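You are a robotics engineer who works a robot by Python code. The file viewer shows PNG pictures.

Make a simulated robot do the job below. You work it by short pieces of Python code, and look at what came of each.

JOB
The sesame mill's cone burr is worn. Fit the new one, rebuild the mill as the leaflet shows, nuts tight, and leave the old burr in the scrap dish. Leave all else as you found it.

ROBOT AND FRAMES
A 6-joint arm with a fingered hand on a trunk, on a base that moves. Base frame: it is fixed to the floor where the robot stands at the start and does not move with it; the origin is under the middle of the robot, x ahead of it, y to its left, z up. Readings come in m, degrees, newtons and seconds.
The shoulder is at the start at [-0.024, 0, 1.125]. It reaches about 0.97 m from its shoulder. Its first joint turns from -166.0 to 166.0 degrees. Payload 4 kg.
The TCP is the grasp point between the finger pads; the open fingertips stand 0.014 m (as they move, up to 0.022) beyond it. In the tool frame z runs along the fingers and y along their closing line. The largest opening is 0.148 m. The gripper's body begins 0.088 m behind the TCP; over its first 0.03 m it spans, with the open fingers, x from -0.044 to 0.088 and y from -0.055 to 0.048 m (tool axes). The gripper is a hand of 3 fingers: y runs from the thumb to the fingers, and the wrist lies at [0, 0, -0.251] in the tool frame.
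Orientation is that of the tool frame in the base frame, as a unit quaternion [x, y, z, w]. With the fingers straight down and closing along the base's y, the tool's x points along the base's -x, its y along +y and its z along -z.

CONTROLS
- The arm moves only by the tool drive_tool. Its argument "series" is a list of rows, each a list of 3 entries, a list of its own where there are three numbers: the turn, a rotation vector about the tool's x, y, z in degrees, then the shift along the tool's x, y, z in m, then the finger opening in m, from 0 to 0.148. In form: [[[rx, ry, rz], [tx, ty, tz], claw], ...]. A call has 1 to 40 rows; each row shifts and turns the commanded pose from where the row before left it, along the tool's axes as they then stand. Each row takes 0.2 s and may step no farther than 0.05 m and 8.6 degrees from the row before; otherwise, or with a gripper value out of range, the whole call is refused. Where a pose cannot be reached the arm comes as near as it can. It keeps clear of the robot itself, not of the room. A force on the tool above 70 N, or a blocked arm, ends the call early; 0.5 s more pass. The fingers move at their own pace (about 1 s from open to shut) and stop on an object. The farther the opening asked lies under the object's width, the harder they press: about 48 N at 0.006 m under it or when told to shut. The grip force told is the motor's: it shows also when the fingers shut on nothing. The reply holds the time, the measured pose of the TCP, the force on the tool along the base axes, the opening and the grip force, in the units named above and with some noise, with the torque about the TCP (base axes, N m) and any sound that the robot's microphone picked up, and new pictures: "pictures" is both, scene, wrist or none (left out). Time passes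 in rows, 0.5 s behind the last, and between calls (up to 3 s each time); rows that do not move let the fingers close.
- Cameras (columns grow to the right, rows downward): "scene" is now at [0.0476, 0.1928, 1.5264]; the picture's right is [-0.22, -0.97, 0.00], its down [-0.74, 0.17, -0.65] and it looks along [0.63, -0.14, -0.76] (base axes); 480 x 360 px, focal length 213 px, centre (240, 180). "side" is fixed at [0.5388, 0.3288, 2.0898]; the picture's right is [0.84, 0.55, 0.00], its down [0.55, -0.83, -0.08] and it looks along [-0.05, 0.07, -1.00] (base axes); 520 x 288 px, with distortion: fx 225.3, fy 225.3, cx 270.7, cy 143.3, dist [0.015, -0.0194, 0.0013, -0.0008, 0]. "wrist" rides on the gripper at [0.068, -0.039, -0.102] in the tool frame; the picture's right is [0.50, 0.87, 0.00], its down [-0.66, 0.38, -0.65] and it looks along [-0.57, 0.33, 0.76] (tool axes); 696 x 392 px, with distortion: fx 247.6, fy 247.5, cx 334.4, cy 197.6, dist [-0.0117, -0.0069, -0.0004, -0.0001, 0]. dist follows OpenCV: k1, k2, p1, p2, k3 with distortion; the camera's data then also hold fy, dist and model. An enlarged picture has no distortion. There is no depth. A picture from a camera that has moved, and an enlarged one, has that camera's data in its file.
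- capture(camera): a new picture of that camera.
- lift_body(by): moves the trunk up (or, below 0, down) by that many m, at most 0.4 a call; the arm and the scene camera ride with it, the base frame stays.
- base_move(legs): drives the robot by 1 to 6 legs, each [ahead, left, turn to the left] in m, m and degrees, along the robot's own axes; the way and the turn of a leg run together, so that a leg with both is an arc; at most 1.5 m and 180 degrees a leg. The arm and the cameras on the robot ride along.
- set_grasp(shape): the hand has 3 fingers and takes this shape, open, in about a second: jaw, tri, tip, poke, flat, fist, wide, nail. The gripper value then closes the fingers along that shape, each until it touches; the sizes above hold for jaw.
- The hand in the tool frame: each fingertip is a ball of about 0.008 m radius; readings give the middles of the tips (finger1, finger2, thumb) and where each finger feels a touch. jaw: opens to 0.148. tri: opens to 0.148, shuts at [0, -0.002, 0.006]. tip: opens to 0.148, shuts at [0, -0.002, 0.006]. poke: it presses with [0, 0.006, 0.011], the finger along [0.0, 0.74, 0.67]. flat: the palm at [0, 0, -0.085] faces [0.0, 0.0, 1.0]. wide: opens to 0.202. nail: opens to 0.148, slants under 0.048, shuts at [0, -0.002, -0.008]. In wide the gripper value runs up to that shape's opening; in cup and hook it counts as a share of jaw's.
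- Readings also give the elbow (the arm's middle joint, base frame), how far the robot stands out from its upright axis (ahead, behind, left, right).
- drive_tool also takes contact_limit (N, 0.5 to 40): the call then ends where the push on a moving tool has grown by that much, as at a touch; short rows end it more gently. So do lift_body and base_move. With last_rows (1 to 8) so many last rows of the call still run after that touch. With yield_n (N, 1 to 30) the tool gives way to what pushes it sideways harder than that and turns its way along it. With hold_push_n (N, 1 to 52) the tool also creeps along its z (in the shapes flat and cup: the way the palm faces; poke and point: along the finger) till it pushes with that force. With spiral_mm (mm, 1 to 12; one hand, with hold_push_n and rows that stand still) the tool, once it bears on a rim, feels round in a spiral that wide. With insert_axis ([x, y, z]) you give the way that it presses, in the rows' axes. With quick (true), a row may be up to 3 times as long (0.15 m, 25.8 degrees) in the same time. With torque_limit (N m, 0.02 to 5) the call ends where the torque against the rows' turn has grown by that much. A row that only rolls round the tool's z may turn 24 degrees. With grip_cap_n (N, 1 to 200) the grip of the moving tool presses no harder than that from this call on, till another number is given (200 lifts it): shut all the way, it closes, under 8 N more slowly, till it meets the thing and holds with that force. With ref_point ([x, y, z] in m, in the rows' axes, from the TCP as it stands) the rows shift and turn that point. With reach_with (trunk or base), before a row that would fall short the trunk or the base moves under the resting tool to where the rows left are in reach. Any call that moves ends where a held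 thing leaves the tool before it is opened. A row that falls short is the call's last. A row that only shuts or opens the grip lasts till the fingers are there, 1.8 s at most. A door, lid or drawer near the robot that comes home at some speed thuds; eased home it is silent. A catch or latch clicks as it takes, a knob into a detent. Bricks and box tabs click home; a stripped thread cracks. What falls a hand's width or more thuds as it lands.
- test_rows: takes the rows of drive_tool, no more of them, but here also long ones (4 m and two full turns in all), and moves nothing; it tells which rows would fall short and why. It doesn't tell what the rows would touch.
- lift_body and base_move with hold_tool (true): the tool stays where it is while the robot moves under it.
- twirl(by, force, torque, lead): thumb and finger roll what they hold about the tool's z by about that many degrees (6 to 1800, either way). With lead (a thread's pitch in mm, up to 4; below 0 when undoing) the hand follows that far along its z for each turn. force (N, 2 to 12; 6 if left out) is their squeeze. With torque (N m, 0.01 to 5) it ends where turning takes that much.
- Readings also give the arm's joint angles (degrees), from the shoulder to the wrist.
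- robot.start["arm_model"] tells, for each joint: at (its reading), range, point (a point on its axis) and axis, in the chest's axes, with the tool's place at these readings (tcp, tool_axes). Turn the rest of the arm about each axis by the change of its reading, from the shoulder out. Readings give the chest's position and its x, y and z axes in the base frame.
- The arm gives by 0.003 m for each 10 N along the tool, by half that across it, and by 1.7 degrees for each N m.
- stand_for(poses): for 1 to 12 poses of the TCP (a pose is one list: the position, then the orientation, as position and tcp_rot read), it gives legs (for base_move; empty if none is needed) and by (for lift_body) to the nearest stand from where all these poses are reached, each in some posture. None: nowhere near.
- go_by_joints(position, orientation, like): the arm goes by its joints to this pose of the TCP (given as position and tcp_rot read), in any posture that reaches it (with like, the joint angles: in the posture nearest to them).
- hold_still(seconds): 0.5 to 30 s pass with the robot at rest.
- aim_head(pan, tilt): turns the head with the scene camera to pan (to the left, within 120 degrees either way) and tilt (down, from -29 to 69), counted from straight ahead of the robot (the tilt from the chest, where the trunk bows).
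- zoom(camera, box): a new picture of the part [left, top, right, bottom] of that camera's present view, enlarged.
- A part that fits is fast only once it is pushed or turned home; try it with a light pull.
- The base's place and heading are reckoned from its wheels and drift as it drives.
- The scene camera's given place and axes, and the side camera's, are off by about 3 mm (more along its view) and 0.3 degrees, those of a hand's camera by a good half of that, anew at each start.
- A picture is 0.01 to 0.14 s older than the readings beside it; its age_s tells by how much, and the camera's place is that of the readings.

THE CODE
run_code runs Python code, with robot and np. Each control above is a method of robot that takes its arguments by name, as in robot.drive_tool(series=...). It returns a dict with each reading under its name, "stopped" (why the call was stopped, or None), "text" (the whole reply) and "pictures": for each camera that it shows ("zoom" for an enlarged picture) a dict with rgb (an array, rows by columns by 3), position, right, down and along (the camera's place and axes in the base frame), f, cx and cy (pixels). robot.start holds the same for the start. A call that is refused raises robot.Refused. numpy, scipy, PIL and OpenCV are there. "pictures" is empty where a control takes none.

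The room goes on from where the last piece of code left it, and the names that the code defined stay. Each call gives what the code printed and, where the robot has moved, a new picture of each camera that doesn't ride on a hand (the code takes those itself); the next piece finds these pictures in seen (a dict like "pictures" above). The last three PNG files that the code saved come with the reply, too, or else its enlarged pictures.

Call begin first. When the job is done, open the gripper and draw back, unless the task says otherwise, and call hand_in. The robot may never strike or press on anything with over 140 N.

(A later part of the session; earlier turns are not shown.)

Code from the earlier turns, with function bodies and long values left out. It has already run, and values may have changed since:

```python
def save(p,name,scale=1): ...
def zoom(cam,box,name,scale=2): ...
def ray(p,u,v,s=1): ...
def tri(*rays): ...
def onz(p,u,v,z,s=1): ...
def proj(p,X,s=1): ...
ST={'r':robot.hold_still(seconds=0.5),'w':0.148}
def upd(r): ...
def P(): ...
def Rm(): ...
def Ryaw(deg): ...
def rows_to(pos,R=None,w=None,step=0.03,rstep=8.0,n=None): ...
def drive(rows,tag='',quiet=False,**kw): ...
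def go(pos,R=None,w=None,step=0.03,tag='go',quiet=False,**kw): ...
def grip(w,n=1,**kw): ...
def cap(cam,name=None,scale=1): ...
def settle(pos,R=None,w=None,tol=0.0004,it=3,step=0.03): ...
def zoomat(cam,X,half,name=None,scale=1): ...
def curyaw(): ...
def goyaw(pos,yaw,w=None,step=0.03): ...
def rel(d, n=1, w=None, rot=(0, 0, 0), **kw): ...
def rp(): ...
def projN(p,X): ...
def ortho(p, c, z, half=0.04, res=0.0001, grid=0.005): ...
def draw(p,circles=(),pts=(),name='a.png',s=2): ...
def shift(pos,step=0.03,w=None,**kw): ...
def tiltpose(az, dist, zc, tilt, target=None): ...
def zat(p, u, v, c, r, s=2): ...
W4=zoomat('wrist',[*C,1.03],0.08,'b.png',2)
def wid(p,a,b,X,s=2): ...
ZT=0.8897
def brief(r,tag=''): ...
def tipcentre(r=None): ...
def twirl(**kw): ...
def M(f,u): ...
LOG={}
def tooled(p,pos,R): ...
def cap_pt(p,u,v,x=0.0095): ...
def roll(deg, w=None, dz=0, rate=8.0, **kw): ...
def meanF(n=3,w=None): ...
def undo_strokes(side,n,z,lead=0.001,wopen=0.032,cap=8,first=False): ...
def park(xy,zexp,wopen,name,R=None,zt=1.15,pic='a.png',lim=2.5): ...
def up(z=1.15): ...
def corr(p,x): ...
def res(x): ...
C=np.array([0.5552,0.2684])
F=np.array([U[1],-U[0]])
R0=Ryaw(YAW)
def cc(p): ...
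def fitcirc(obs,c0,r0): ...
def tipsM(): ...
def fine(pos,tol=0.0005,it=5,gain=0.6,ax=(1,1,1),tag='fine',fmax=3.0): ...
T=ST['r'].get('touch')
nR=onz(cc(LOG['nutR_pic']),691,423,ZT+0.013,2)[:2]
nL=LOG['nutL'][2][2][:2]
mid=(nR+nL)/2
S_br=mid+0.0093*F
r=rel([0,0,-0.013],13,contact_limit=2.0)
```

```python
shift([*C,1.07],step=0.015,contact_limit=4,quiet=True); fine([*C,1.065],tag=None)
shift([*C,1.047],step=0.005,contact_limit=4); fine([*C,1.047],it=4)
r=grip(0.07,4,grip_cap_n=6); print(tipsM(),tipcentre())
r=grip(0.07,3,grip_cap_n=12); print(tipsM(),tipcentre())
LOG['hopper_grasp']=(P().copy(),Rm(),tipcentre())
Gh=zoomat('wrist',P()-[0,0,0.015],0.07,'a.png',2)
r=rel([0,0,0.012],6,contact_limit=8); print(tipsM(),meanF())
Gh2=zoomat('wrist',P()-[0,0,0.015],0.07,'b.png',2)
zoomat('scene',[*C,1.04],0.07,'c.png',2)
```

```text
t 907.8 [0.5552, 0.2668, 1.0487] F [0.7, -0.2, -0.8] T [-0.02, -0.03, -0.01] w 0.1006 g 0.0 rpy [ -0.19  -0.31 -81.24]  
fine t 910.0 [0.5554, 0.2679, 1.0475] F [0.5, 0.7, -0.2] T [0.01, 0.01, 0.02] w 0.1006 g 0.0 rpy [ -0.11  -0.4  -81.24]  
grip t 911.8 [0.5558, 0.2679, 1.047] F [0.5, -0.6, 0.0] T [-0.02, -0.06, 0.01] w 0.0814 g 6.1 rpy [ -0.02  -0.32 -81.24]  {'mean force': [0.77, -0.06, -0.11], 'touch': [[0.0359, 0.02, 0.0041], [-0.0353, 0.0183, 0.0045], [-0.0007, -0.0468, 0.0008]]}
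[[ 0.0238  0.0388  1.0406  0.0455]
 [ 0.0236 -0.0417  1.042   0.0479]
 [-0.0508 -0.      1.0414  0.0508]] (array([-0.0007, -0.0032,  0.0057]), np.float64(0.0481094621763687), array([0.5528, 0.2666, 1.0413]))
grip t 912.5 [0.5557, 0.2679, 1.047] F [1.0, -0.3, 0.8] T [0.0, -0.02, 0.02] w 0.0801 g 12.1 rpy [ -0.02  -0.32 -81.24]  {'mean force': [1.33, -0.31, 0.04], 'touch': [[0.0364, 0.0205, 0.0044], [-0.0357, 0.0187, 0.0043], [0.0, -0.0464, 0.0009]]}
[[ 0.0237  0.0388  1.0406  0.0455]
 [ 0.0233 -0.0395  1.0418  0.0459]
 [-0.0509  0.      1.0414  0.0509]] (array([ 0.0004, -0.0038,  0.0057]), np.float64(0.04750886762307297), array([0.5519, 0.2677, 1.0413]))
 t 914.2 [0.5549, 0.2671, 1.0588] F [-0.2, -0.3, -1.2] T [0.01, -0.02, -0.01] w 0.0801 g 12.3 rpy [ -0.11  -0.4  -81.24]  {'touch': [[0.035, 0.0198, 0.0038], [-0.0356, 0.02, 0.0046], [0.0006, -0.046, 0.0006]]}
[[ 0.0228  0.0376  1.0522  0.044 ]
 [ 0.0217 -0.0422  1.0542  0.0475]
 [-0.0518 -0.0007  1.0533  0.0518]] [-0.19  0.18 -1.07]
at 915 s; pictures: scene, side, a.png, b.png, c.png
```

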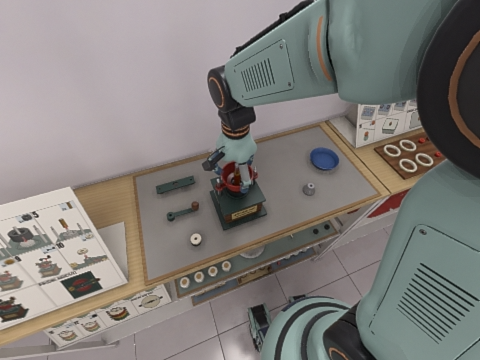

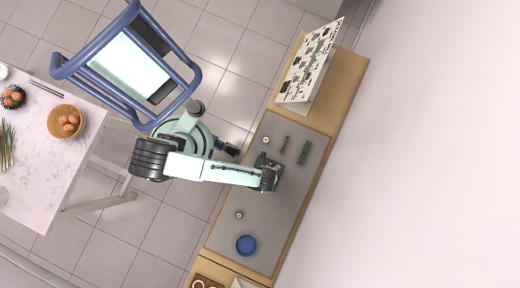

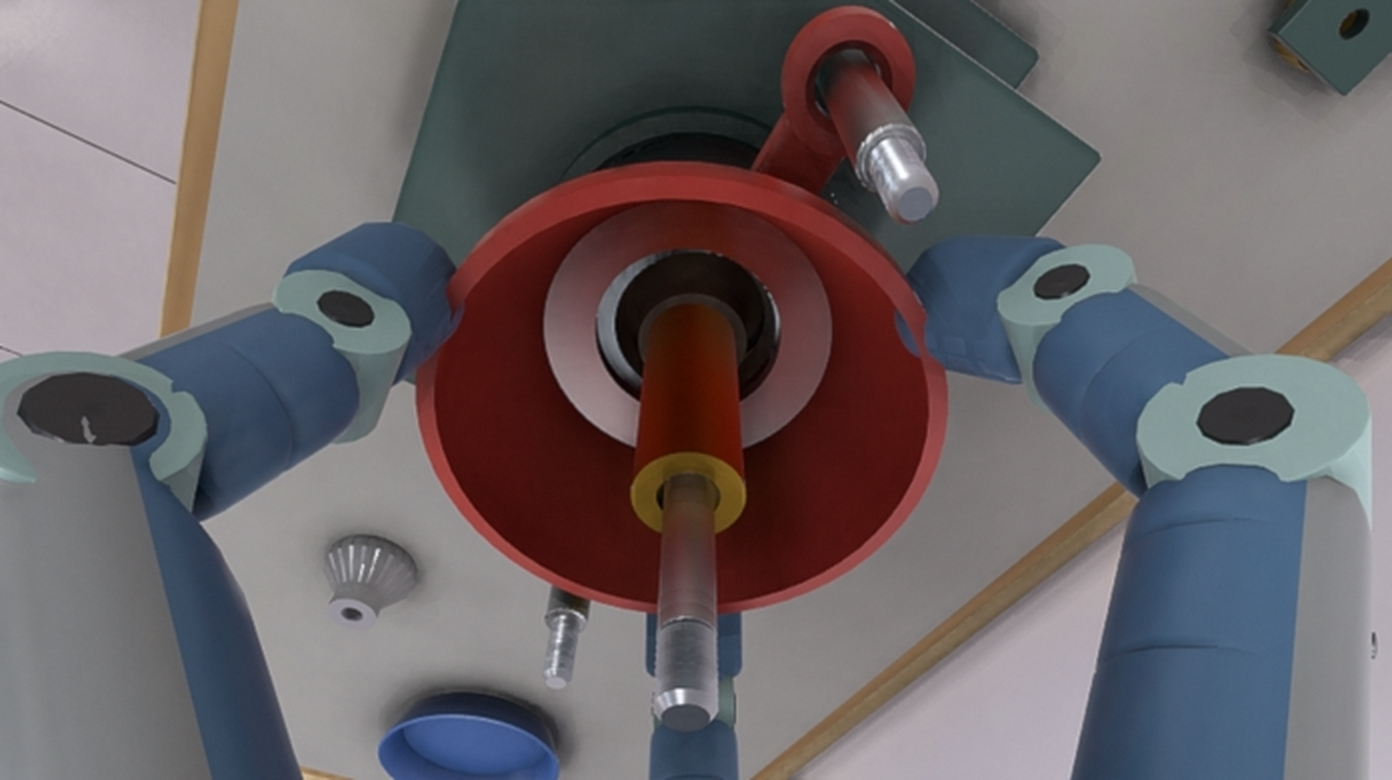

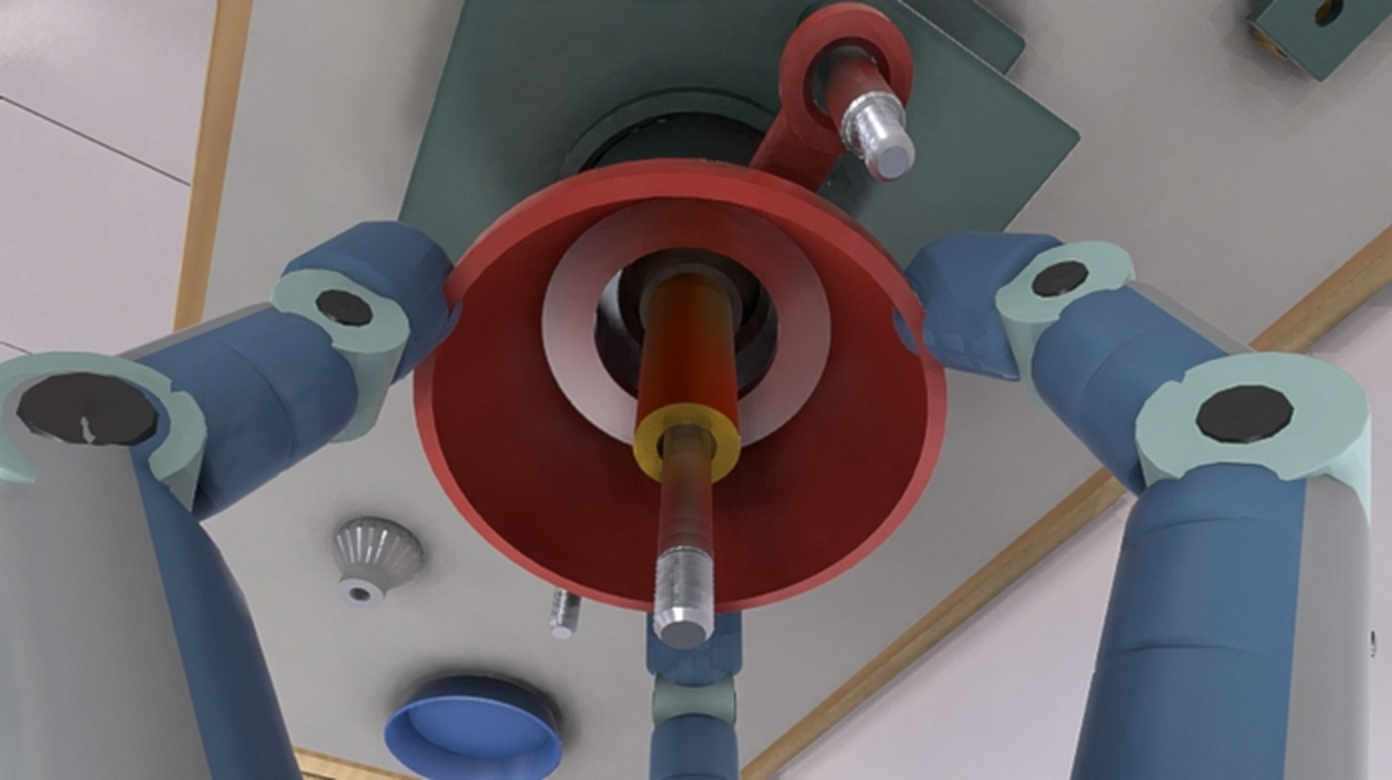

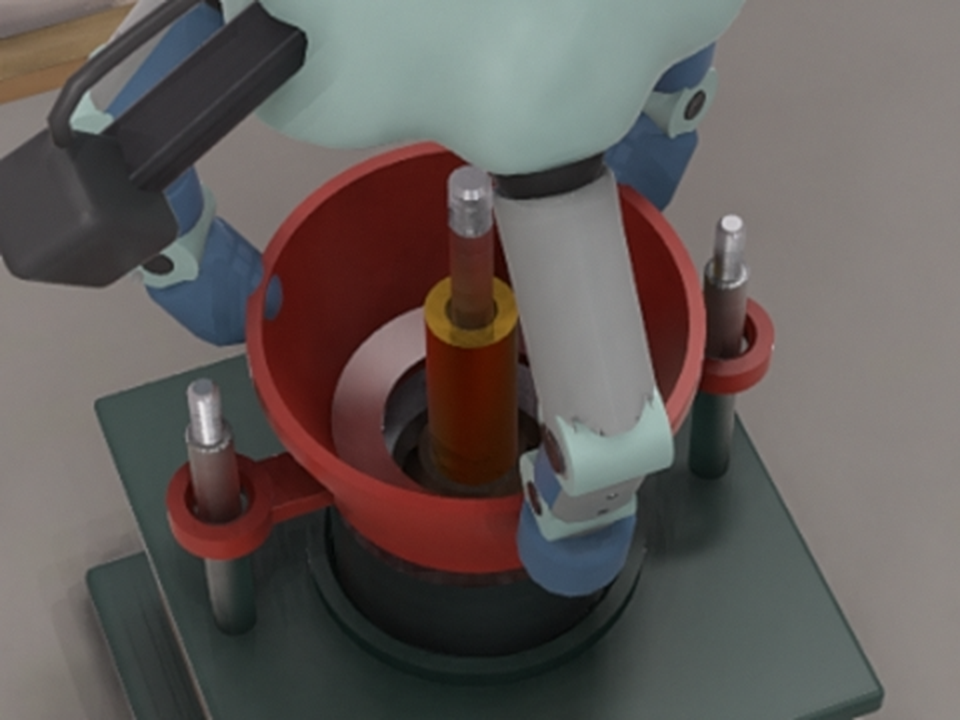

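```python
r=rel([0,0,0.05],13,contact_limit=5)
if not r['stopped']:
    r=rel([0,0,0.055],7,contact_limit=5); print(meanF())
    Hh=zoomat('wrist',P()-[0,0,0.015],0.07,'b.png',2)
    if not r['stopped']:
        S_hop=M(0.145,-0.165)
        park(S_hop,0.9315,0.102,'hopper',zt=1.165)
```

```text
t 918.0 [0.5553, 0.2679, 1.109] F [0.3, 0.3, -1.1] T [-0.01, 0.03, 0.03] w 0.0801 g 11.5 rpy [ -0.11  -0.4  -81.24]  {'touch': [[0.0355, 0.0196, 0.0038], [-0.0351, 0.0194, 0.0038], [-0.0003, -0.0466, 0.001]]}
 t 920.6 [0.5558, 0.2671, 1.1644] F [0.3, -0.6, -0.6] T [-0.01, 0.02, 0.01] w 0.0802 g 11.8 rpy [ -0.03  -0.32 -81.08]  {'touch': [[0.0353, 0.0186, 0.0041], [-0.0349, 0.0184, 0.0052], [0.0002, -0.0474, 0.0006]]}
[-0.01  0.   -1.49]
 t 932.5 [0.7251, 0.1285, 0.926] F [-0.3, -0.1, -1.3] T [0.0, -0.01, 0.01] w 0.0792 g 12.1 rpy [ -0.13   0.34 -80.59] STOP: stopped in row 18: the force on the tool changed by as much as was asked; the commanded pose now lies on the r {'touch': [[0.0356, 0.0185, 0.0037], [-0.0354, 0.0185, 0.0041], [-0.0002, -0.0471, -0.0015]]}
grip t 933.7 [0.7225, 0.1286, 0.9259] F [-0.2, 1.2, 0.0] T [-0.01, 0.01, -0.01] w 0.1009 g 0.1 rpy [ -0.13   0.34 -80.59]  {'mean force': [-0.19, -0.25, -0.2]}
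at 934 s; pictures: scene, side, b.png, a.png
```

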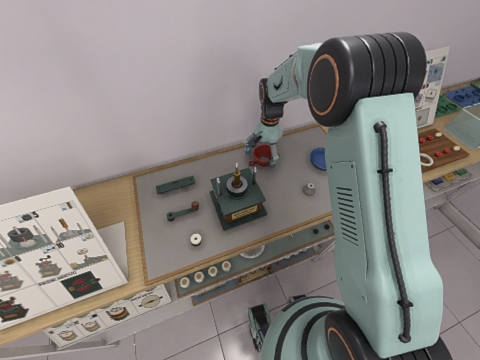

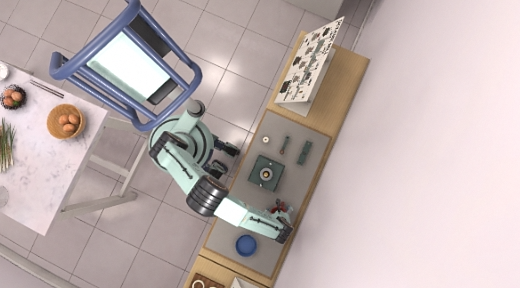

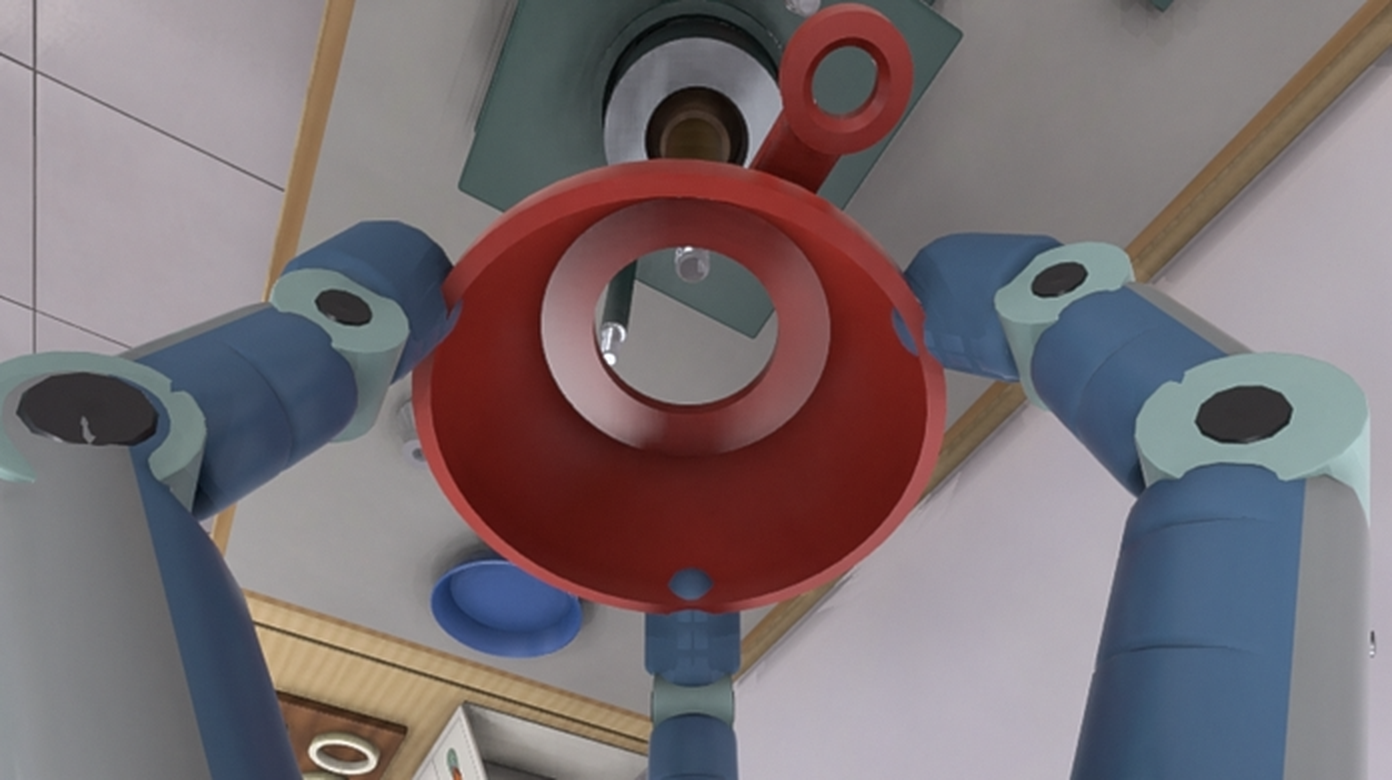

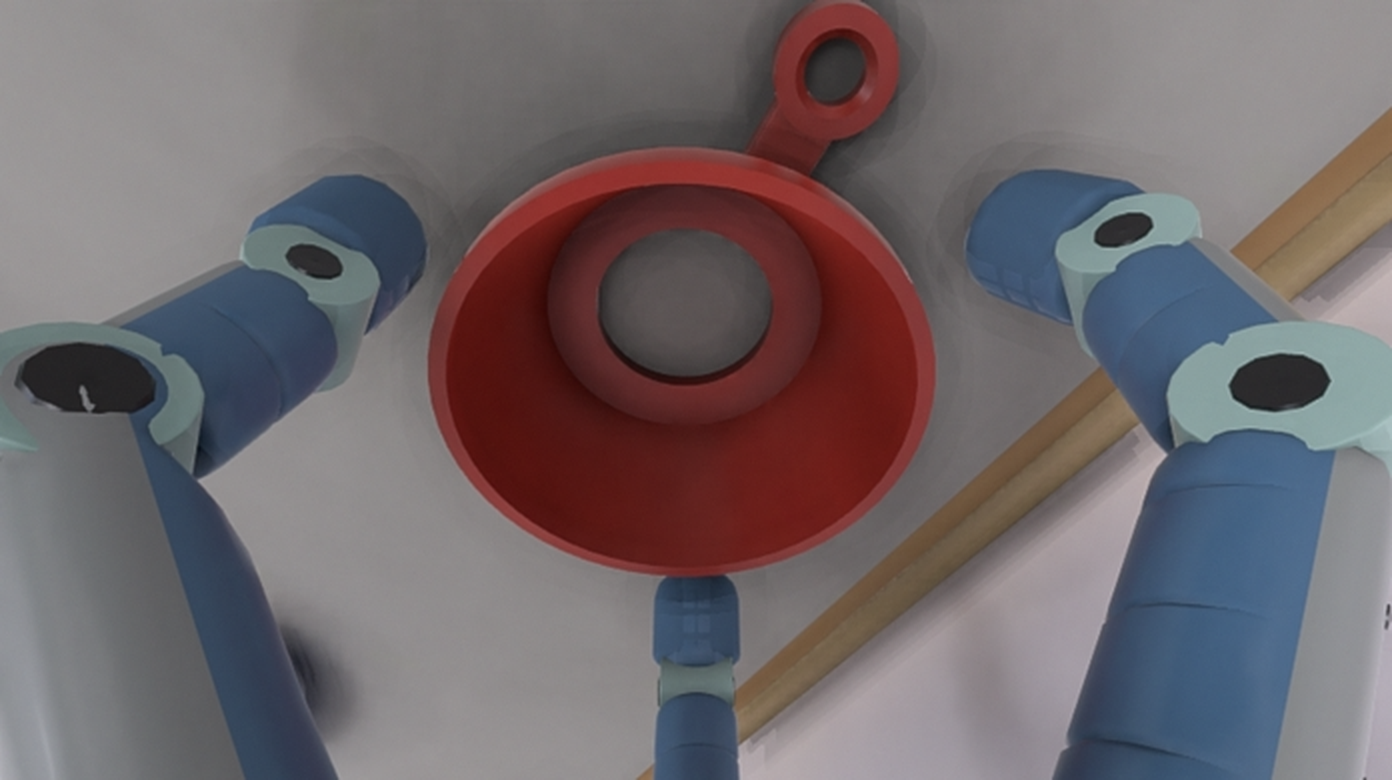

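```python
up()
go([*C,1.15],R0,0.06,quiet=True); shift([*C,1.125],quiet=True); fine([*C,1.12],tag=None)
Rg=zoomat('wrist',[*C,1.02],0.06,'a.png',2)
grip(0.032,quiet=True)
shift([*C,1.062],step=0.012,contact_limit=4); fine([*C,1.058],it=4)
r=grip(0.0,3,grip_cap_n=7); print(tipsM(),tipcentre())
LOG['sleeve_grasp']=(P().copy(),Rm(),tipcentre())
Gs=zoomat('wrist',P()-[0,0,0.015],0.05,'b.png',2)
r=rel([0,0,0.012],6,contact_limit=8); print(tipsM(),meanF())
zoomat('scene',[*C,1.04],0.07,'c.png',2)
```

```text
t 945.2 [0.5551, 0.2672, 1.0615] F [0.3, -0.2, -0.8] T [-0.01, 0.02, -0.03] w 0.0325 g 0.1 rpy [  0.24  -0.1  -81.24]  
fine t 947.6 [0.5543, 0.2669, 1.058] F [-0.4, -0.3, -0.2] T [0.0, -0.02, -0.03] w 0.0325 g 0.0 rpy [  0.24  -0.1  -81.24]  
grip t 949.1 [0.5544, 0.2668, 1.0576] F [0.1, 0.6, 0.3] T [0.0, 0.02, 0.0] w 0.013 g 6.7 rpy [  0.24  -0.1  -81.24]  {'mean force': [-0.12, 0.04, 0.19], 'touch': [[0.0066, 0.0046, 0.0066], [-0.0072, 0.0042, 0.0058], [-0.0005, -0.0095, 0.0065]]}
[[ 0.0065  0.0117  1.0519  0.0134]
 [ 0.0064 -0.0137  1.0515  0.0151]
 [-0.016  -0.0009  1.0506  0.016 ]] (array([ 0.0005, -0.0002,  0.0063]), np.float64(0.014817291050651904), array([0.5542, 0.2672, 1.0513]))
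 t 950.8 [0.5542, 0.2691, 1.0701] F [0.5, 0.6, -2.0] T [0.03, -0.02, 0.03] w 0.0129 g 7.4 rpy [  0.24  -0.1  -81.24]  {'touch': [[0.0064, 0.005, 0.0062], [-0.0065, 0.0041, 0.0061], [0.0002, -0.0088, 0.0059]]}
[[ 0.0059  0.0132  1.0645  0.0145]
 [ 0.0066 -0.0114  1.064   0.0132]
 [-0.015   0.0021  1.064   0.0152]] [-0.4   0.14 -0.9 ]
at 952 s; pictures: scene, side, a.png, b.png, c.png
```

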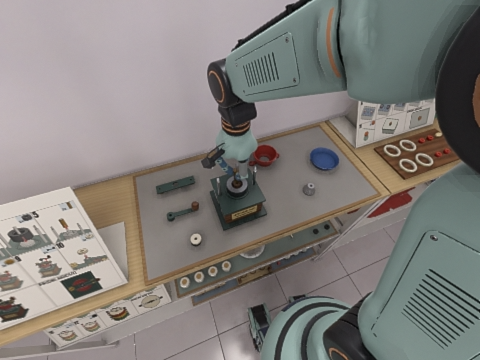

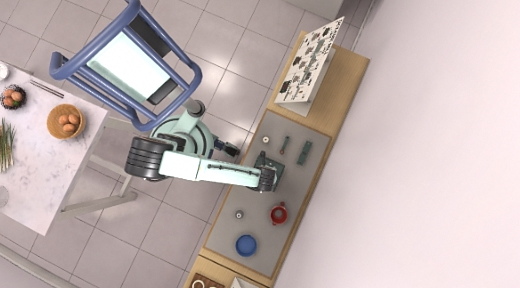

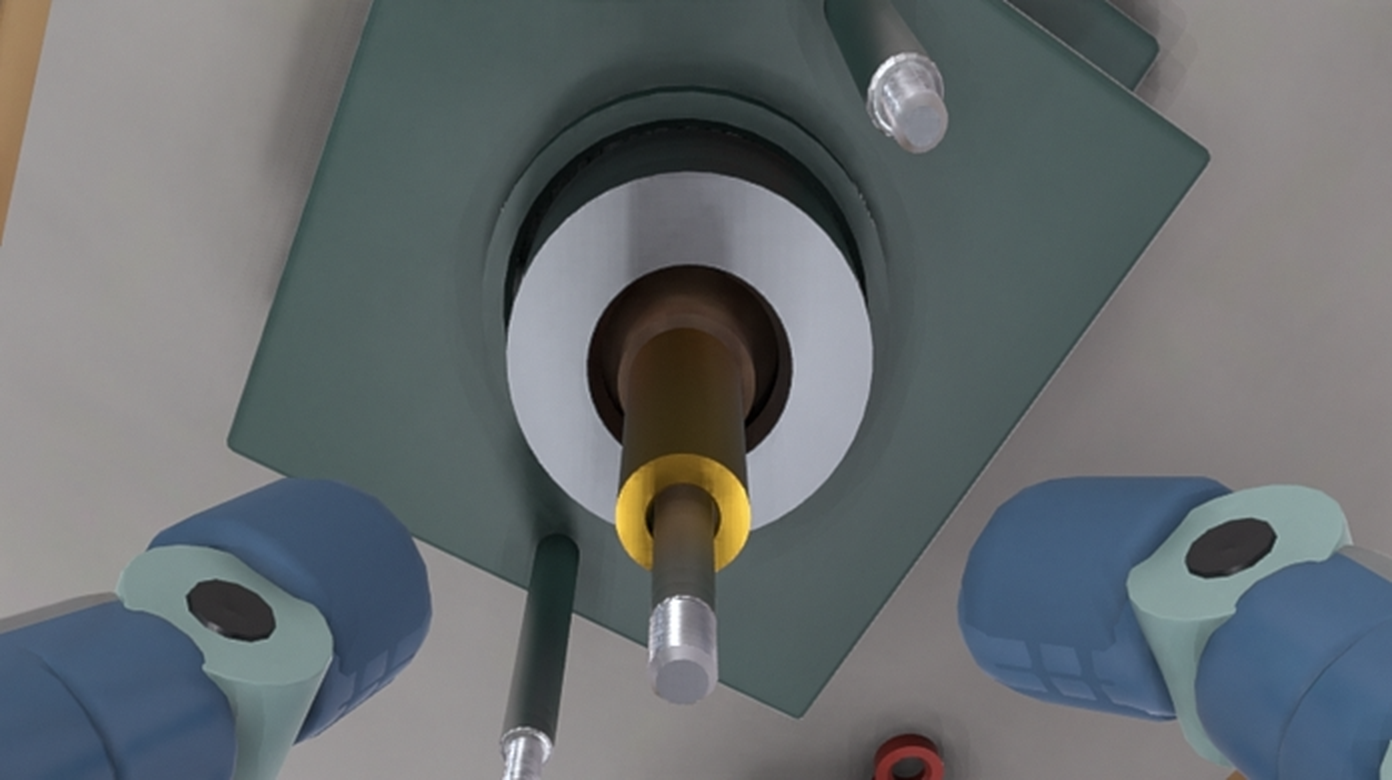

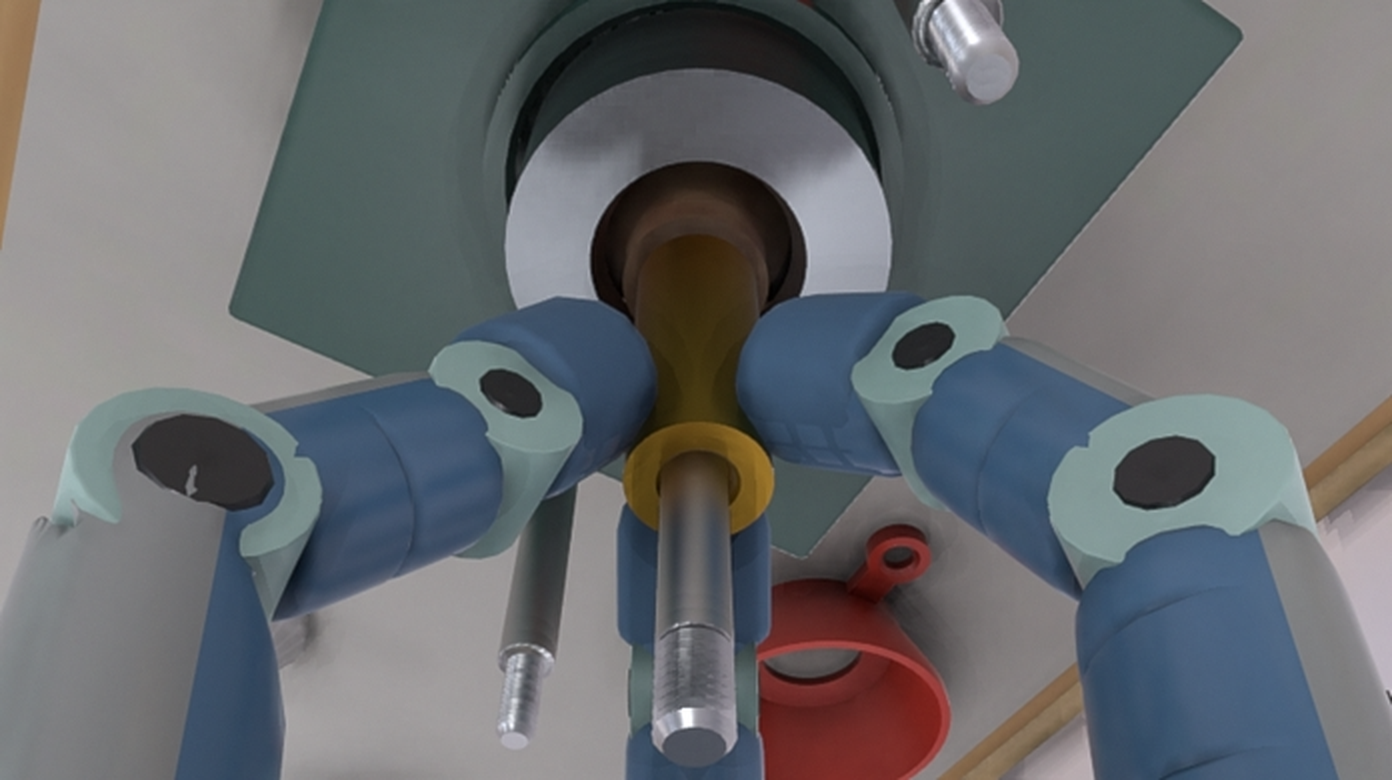

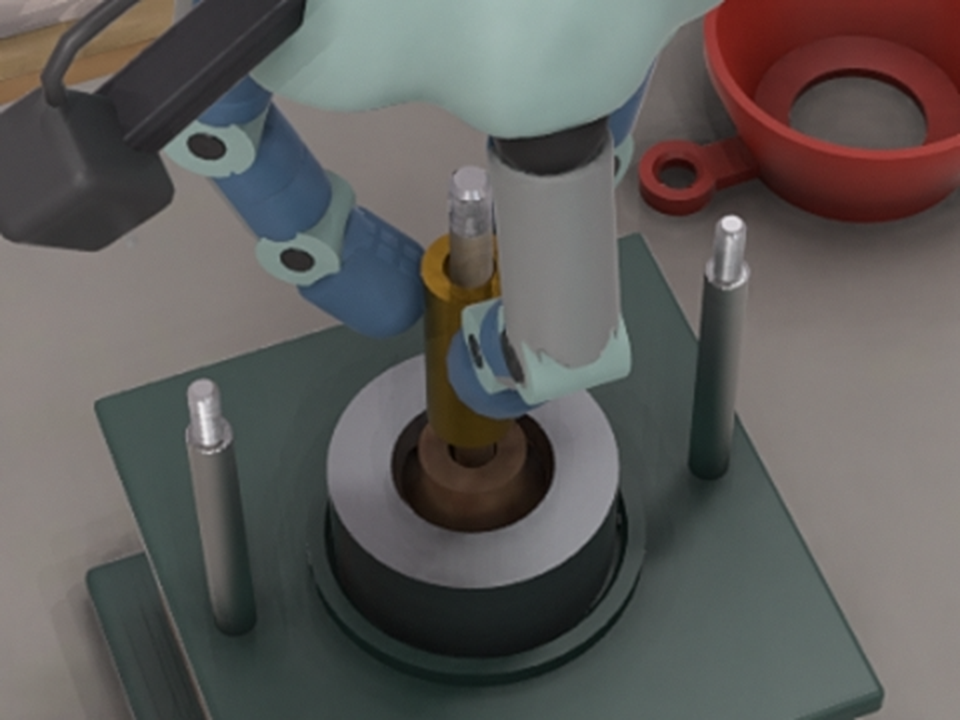

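```python
r=rel([0,0,0.095],19,contact_limit=5); print(meanF())
Hs=zoomat('wrist',P()-[0,0,0.025],0.05,'b.png',2)
zoomat('scene',[*C,1.125],0.06,'c.png',2)
def park(xy,zexp,wopen,name,R=None,zt=1.15,pic='a.png',lim=2.5):
    shift([*P()[:2],max(zt,P()[2])],step=0.02,quiet=True)
    go([*xy,zt],R if R is not None else R0,step=0.025,quiet=True)
    shift([*xy,zexp+0.025],step=0.025,quiet=True)
    fine([*xy,zexp+0.01],tol=0.0008,it=3,tag=None)
    r=rel([0,0,-0.02],20,contact_limit=lim)
    if not r['stopped']:
        print('no touch',ST['r']['position']); brief(upd(robot.hold_still(seconds=1))); return None
    print('rest force',meanF())
    LOG[name]=(P().copy(),Rm(),tipcentre())
    grip(wopen,2)
    p=zoomat('wrist',P()-[0,0,0.01],0.045 if wopen<0.06 else 0.07,pic,2)
    LOG[name+'_pic']=p
if not r['stopped']:
    S_sl=M(-0.078,-0.155)
    park(S_sl,0.9345,0.036,'sleeve',zt=1.165,lim=2.0)
```

```text
t 955.8 [0.5534, 0.2675, 1.1665] F [-0.3, -0.2, -1.3] T [-0.01, 0.01, -0.01] w 0.0137 g 7.8 rpy [  0.24  -0.1  -81.24]  {'touch': [[0.0079, 0.0051, 0.0062], [-0.007, 0.0045, 0.0061], [0.0004, -0.0091, 0.0056]]}
[ 0.02 -0.02 -0.65]
 t 966.4 [0.501, 0.103, 0.9324] F [-0.1, -0.6, 0.3] T [0.0, -0.02, -0.04] w 0.0138 g 7.1 rpy [ -0.17  -0.15 -80.76] STOP: stopped in row 16: the force on the tool changed by as much as was asked; the commanded pose now lies on the r {'touch': [[0.0071, 0.0047, 0.0063], [-0.0078, 0.0043, 0.0064], [-0.0006, -0.0092, 0.0062]]}
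rest force [-0.09  0.1   0.46]
grip t 968.5 [0.501, 0.103, 0.9323] F [-0.1, -0.5, -0.7] T [0.04, 0.02, 0.02] w 0.0359 g 0.0 rpy [ -0.17  -0.15 -80.76]  {'mean force': [-0.09, -0.23, 0.17]}
at 969 s; pictures: scene, side, b.png, c.png, a.png
```

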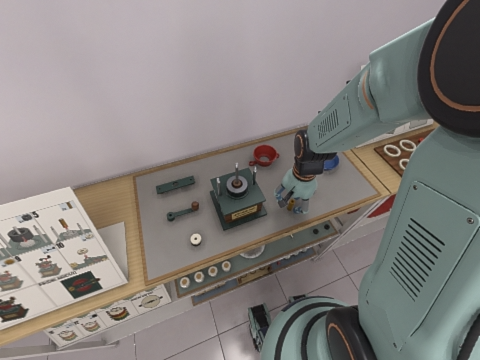

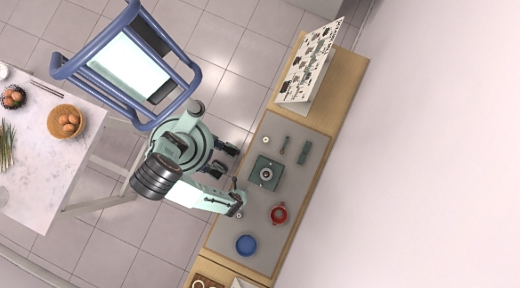

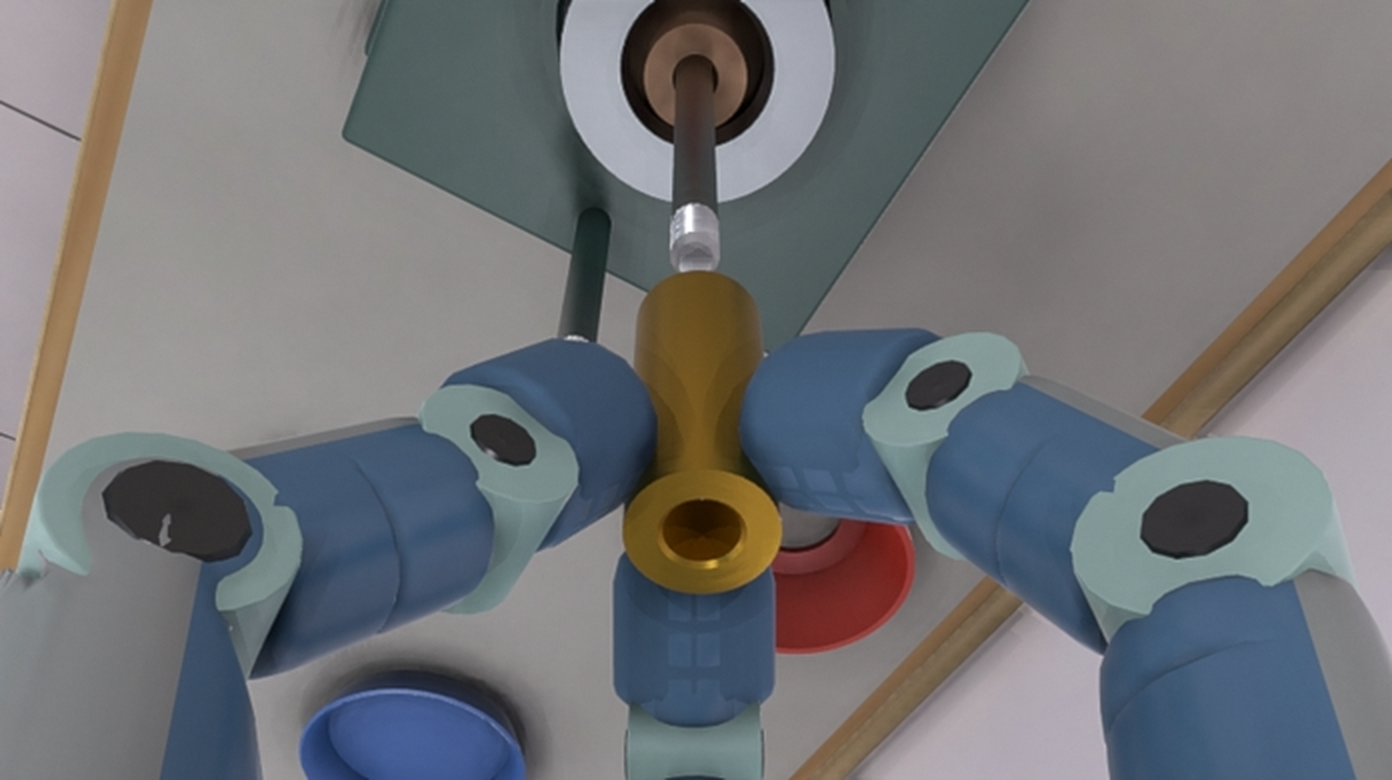

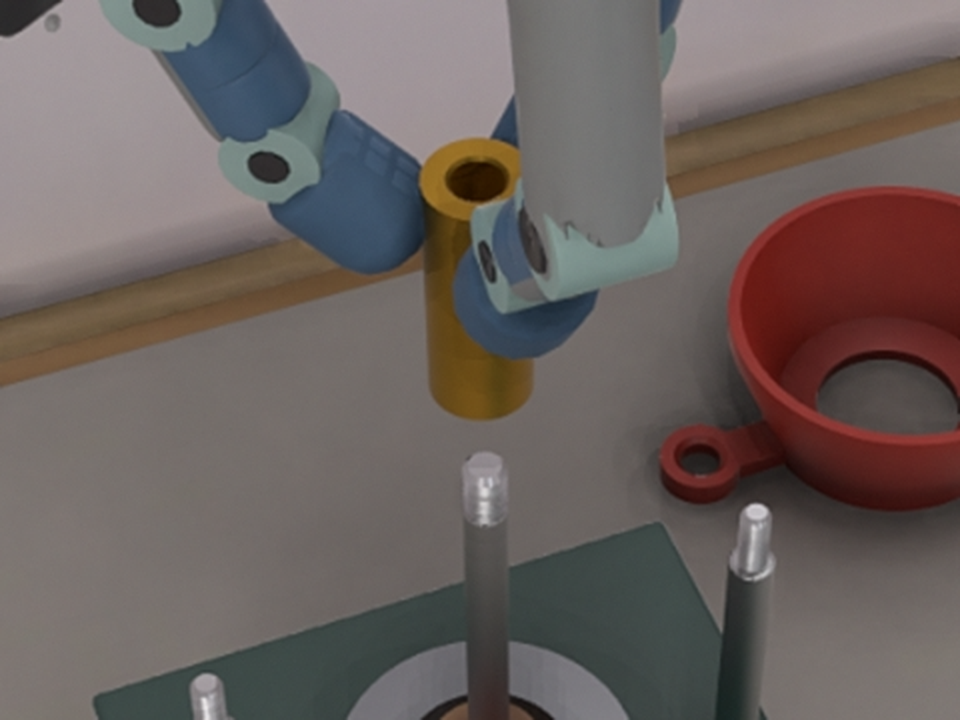

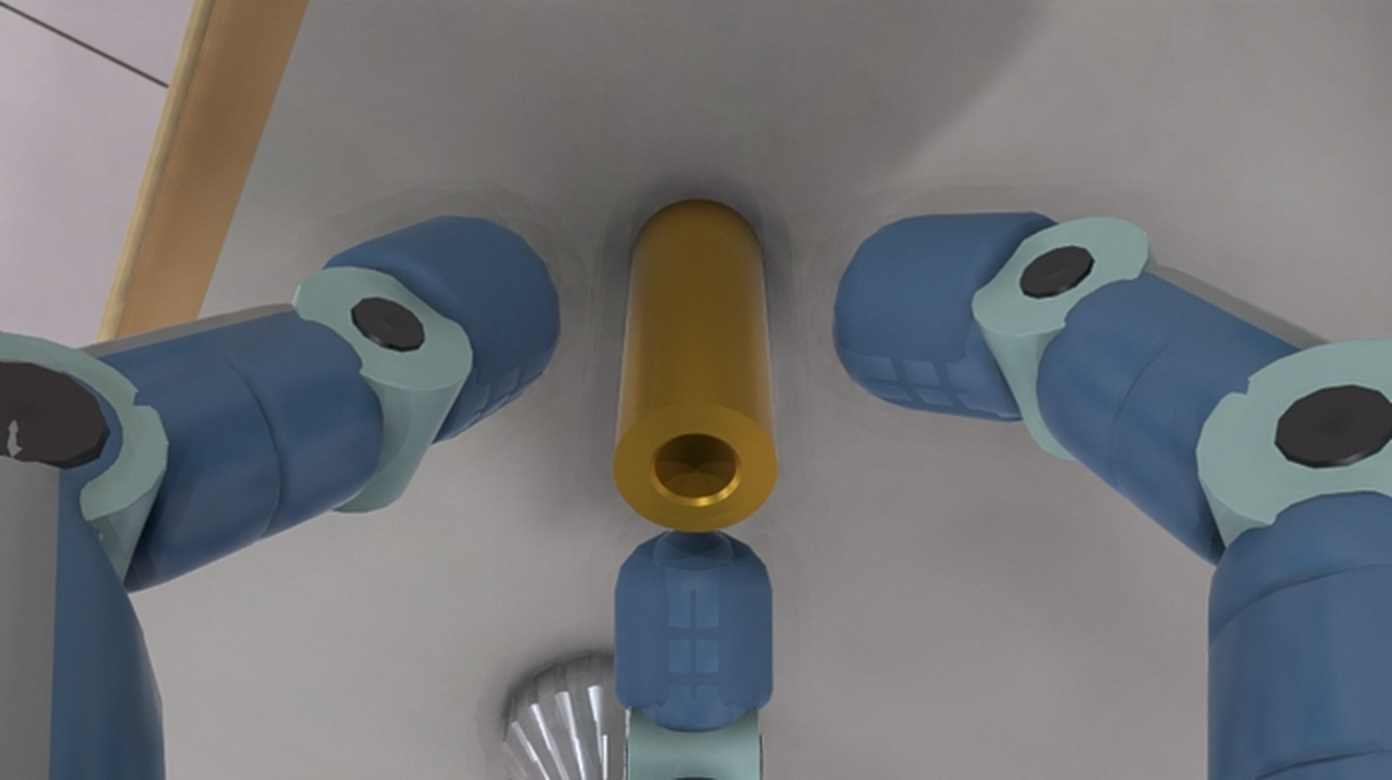

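```python
up()
print('ring top',fitcirc([(Rg,[(507,355),(873,355),(690,171),(560,228),(820,225),(600,515),(780,517)]),(Gs,[(505,245),(891,245),(698,68)]),(Hs,[(559,60),(835,60),(640,192)])],[*C,1.009],0.03))
print(zat(cc(Rg),690,171,C,0.030),zat(cc(Gs),698,68,C,0.030),zat(cc(W4),685,204,C,.031))
go([*C,1.15],R0,0.076,quiet=True); shift([*C,1.11],quiet=True); fine([*C,1.10],tag=None)
shift([*C,1.035],step=0.012,contact_limit=3); fine([*C,1.03],it=4)
r=rel([0,0,-0.026],26,contact_limit=2.5); print(r['text'])
Rg2=zoomat('wrist',P()-[0,0,0.01],0.06,'a.png',2)
zoomat('scene',[*C,1.04],0.07,'c.png',2)
```

```text
ring top (array([0.5555, 0.2676, 1.0038, 0.0302]), array([-0.5,  0.5, -0.1, -0.6,  0.4, -0.3,  0.4,  0.2,  0.1,  0.2,  1. , -1. , -0.2]))
1.0067689640328659 1.0052284413918586 1.004701187964195
 t 979.7 [0.5561, 0.2693, 1.0354] F [0.0, -0.6, 1.0] T [0.01, 0.0, -0.01] w 0.0752 g 0.2 rpy [ -0.09  -0.07 -80.83]  
fine t 981.8 [0.5547, 0.2687, 1.0308] F [0.8, 0.9, -0.7] T [-0.02, 0.0, -0.01] w 0.0752 g 0.0 rpy [  0.     0.   -80.83]  
 t 987.1 [0.5547, 0.2685, 1.0089] F [0.4, 0.1, 1.8] T [0.01, -0.02, -0.01] w 0.0752 g 0.2 rpy [  0.     0.   -80.83] STOP: stopped in row 24: the force on the tool changed by as much as was asked; the commanded pose now lies on the r 
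clock: 987.1
position: [0.5547, 0.2685, 1.0089]
tcp_rot: [0.648, 0.761, 0.0, 0.0]
contact_force: [0.4, 0.1, 1.8]
ft_torque: [0.01, -0.02, -0.01]
gripper_width: 0.0752
grip_force: 0.2
shape: tip
fingertips: [[0.0385, 0.0238, 0.006], [-0.0388, 0.0225, 0.006], [0.0002, -0.0457, 0.0054]]
joint angles: [-18.7, 10.7, 0.0, 115.5, -3.3, 46.7, 11.6]
elbow: [0.298, 0.1696, 1.4687]
joints allow a turn about the tool's z of: [160.0, -180.0]
trunk travel left (down, up): [-0.275, 0.042]
robot x, y, heading: [0.1737, 0.1388, 0.2]
stands out: [0.441, 0.278, 0.347, 0.26]
chest position: [0.1165, 0.1369, 1.1296]
chest axes: [[0.9912, 0.0008, -0.1321], [-0.0008, 1.0, 0.0], [0.1321, 0.0001, 0.9912]]
head pan, tilt: [-12.0, 55.1]
stopped in row 24: the force on the tool changed by as much as was asked; the commanded pose now lies on the row's line, as far along as the tool got
at 987 s; pictures: scene, side, a.png, c.png
```

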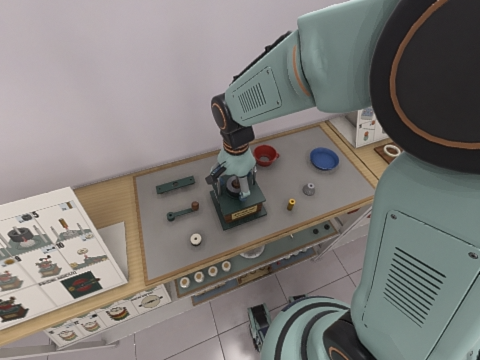

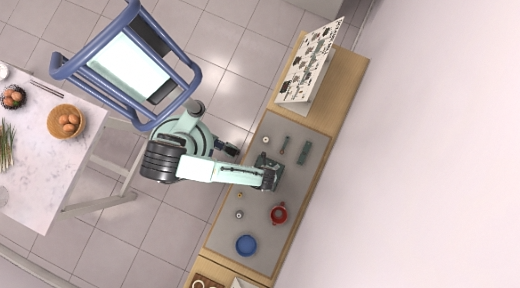

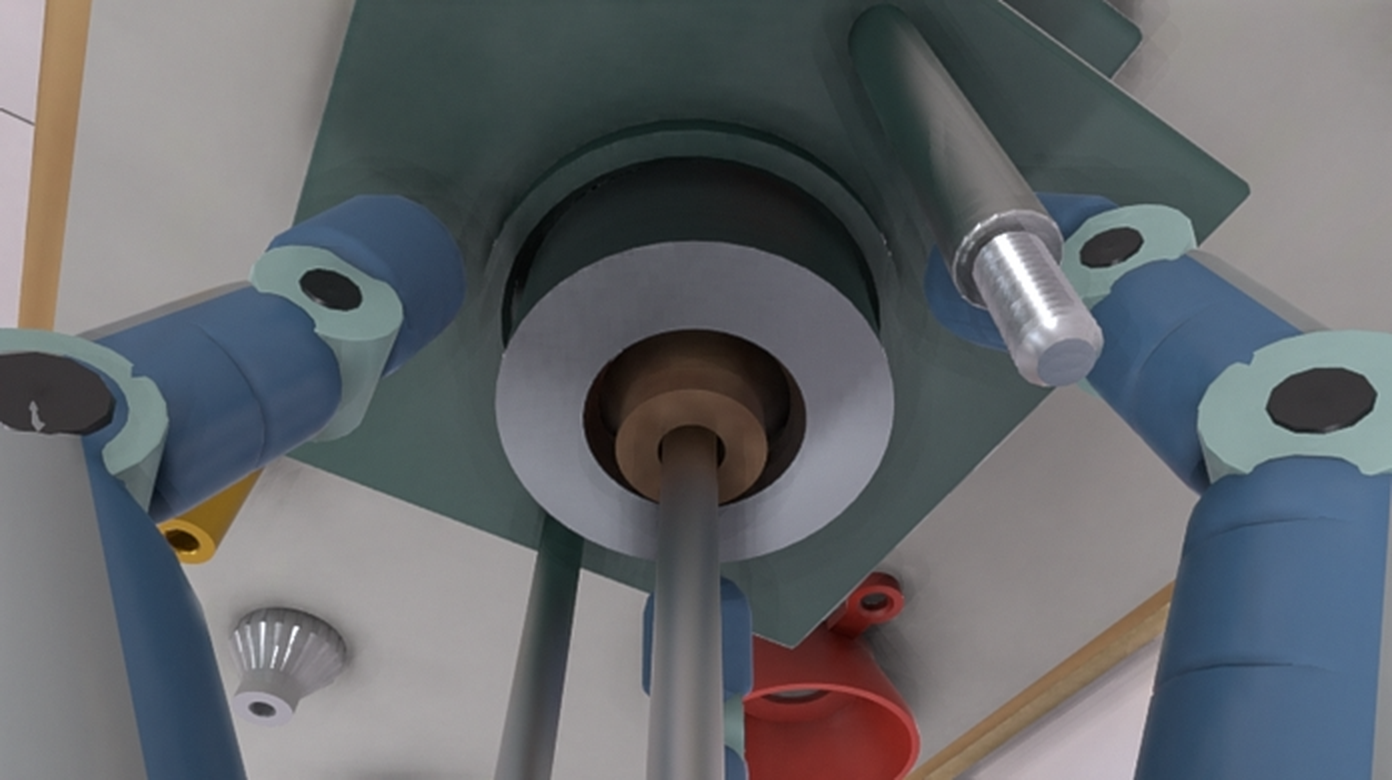

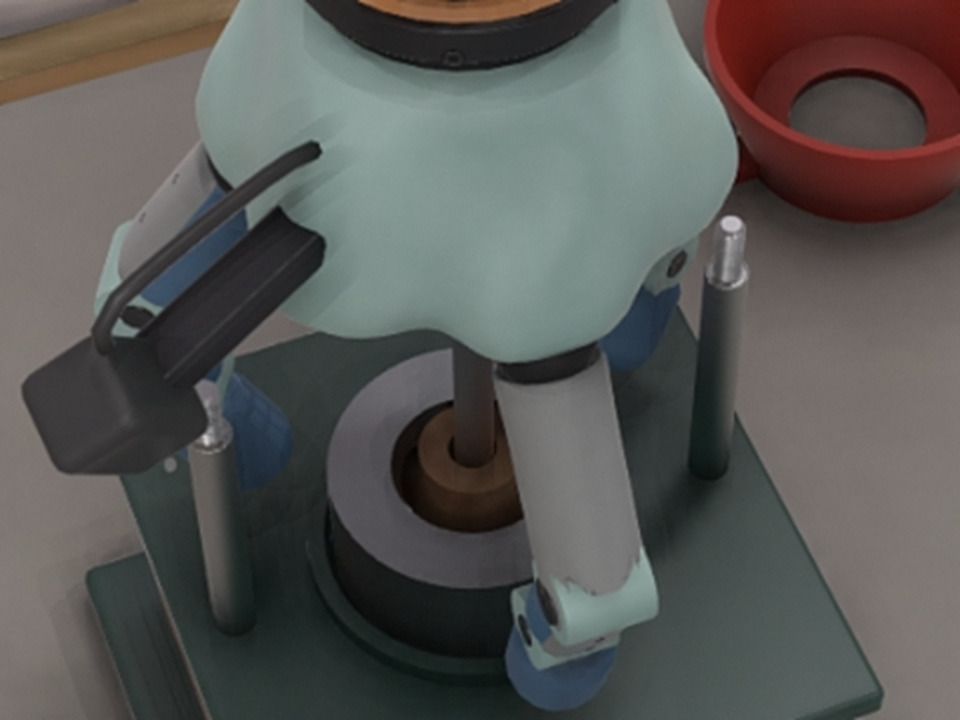

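```python
print('ring top',fitcirc([(Rg,[(507,355),(873,355),(690,171),(560,228),(820,225),(600,515),(780,517)]),(Gs,[(505,245),(891,245),(698,68)]),(Rg2,[(496,405),(894,405),(695,240),(650,558),(735,559)])],[*C,1.009],0.03))
print('side top',zat(cc(Rg2),695,240,C,0.030),zat(cc(Rg2),690,561,C,-0.030),'burr top',zat(cc(Rg2),691,389,C,0.0107),'seat',zat(cc(Rg2),695,156,C,0.0315),zat(cc(Rg2),697,130,C,0.035),'deck',zat(cc(Rg2),697,119,C,0.035))
r=grip(0.045,4,grip_cap_n=6); print(tipsM(),tipcentre())
r=grip(0.045,3,grip_cap_n=15); print(tipsM(),tipcentre())
Gr=zoomat('wrist',P()-[0,0,0.01],0.06,'a.png',2)
```

```text
ring top (array([0.5553, 0.2684, 1.0061, 0.0298]), array([-0.1,  0.3,  0.1, -0.3,  0.3, -0.2,  0.3,  0.5, -0.2,  0.5, -0.1, -0.4, -0.6,  0. , -0.1]))
side top 1.007888303657518 1.0056685944827282 burr top 1.0128288687746714 seat 0.9831190836525434 0.9824307260802327 deck 0.977693341101038
grip t 988.4 [0.5548, 0.2685, 1.0086] F [-0.5, -0.5, 0.7] T [-0.01, 0.0, 0.04] w 0.0556 g 6.0 rpy [  0.     0.   -80.83]  {'mean force': [-0.12, -0.18, 1.16], 'touch': [[0.0264, 0.0154, 0.0055], [-0.026, 0.0152, 0.0066], [-0.0008, -0.0299, 0.0056]]}
[[ 0.0181  0.0304  1.002   0.0354]
 [ 0.018  -0.0302  1.0022  0.0351]
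 [-0.0361  0.0005  1.0024  0.0361]] (array([-0.    , -0.0002,  0.0064]), np.float64(0.035536176667544), array([0.5546, 0.2684, 1.0022]))
grip t 989.1 [0.5547, 0.2685, 1.0085] F [0.1, -0.1, 0.8] T [0.0, -0.02, 0.0] w 0.0562 g 14.9 rpy [  0.     0.   -80.83]  {'mean force': [-0.27, -0.17, 0.06], 'touch': [[0.0265, 0.0151, 0.0053], [-0.0262, 0.0151, 0.0054], [-0.0005, -0.0296, 0.0045]]}
[[ 0.0165  0.0307  1.0033  0.0348]
 [ 0.0179 -0.0302  1.0021  0.0351]
 [-0.0358  0.0001  1.0042  0.0358]] (array([-0.0003, -0.0001,  0.0053]), np.float64(0.035236304459420886), array([0.5547, 0.2682, 1.0032]))
at 989 s; pictures: scene, side, a.png
```

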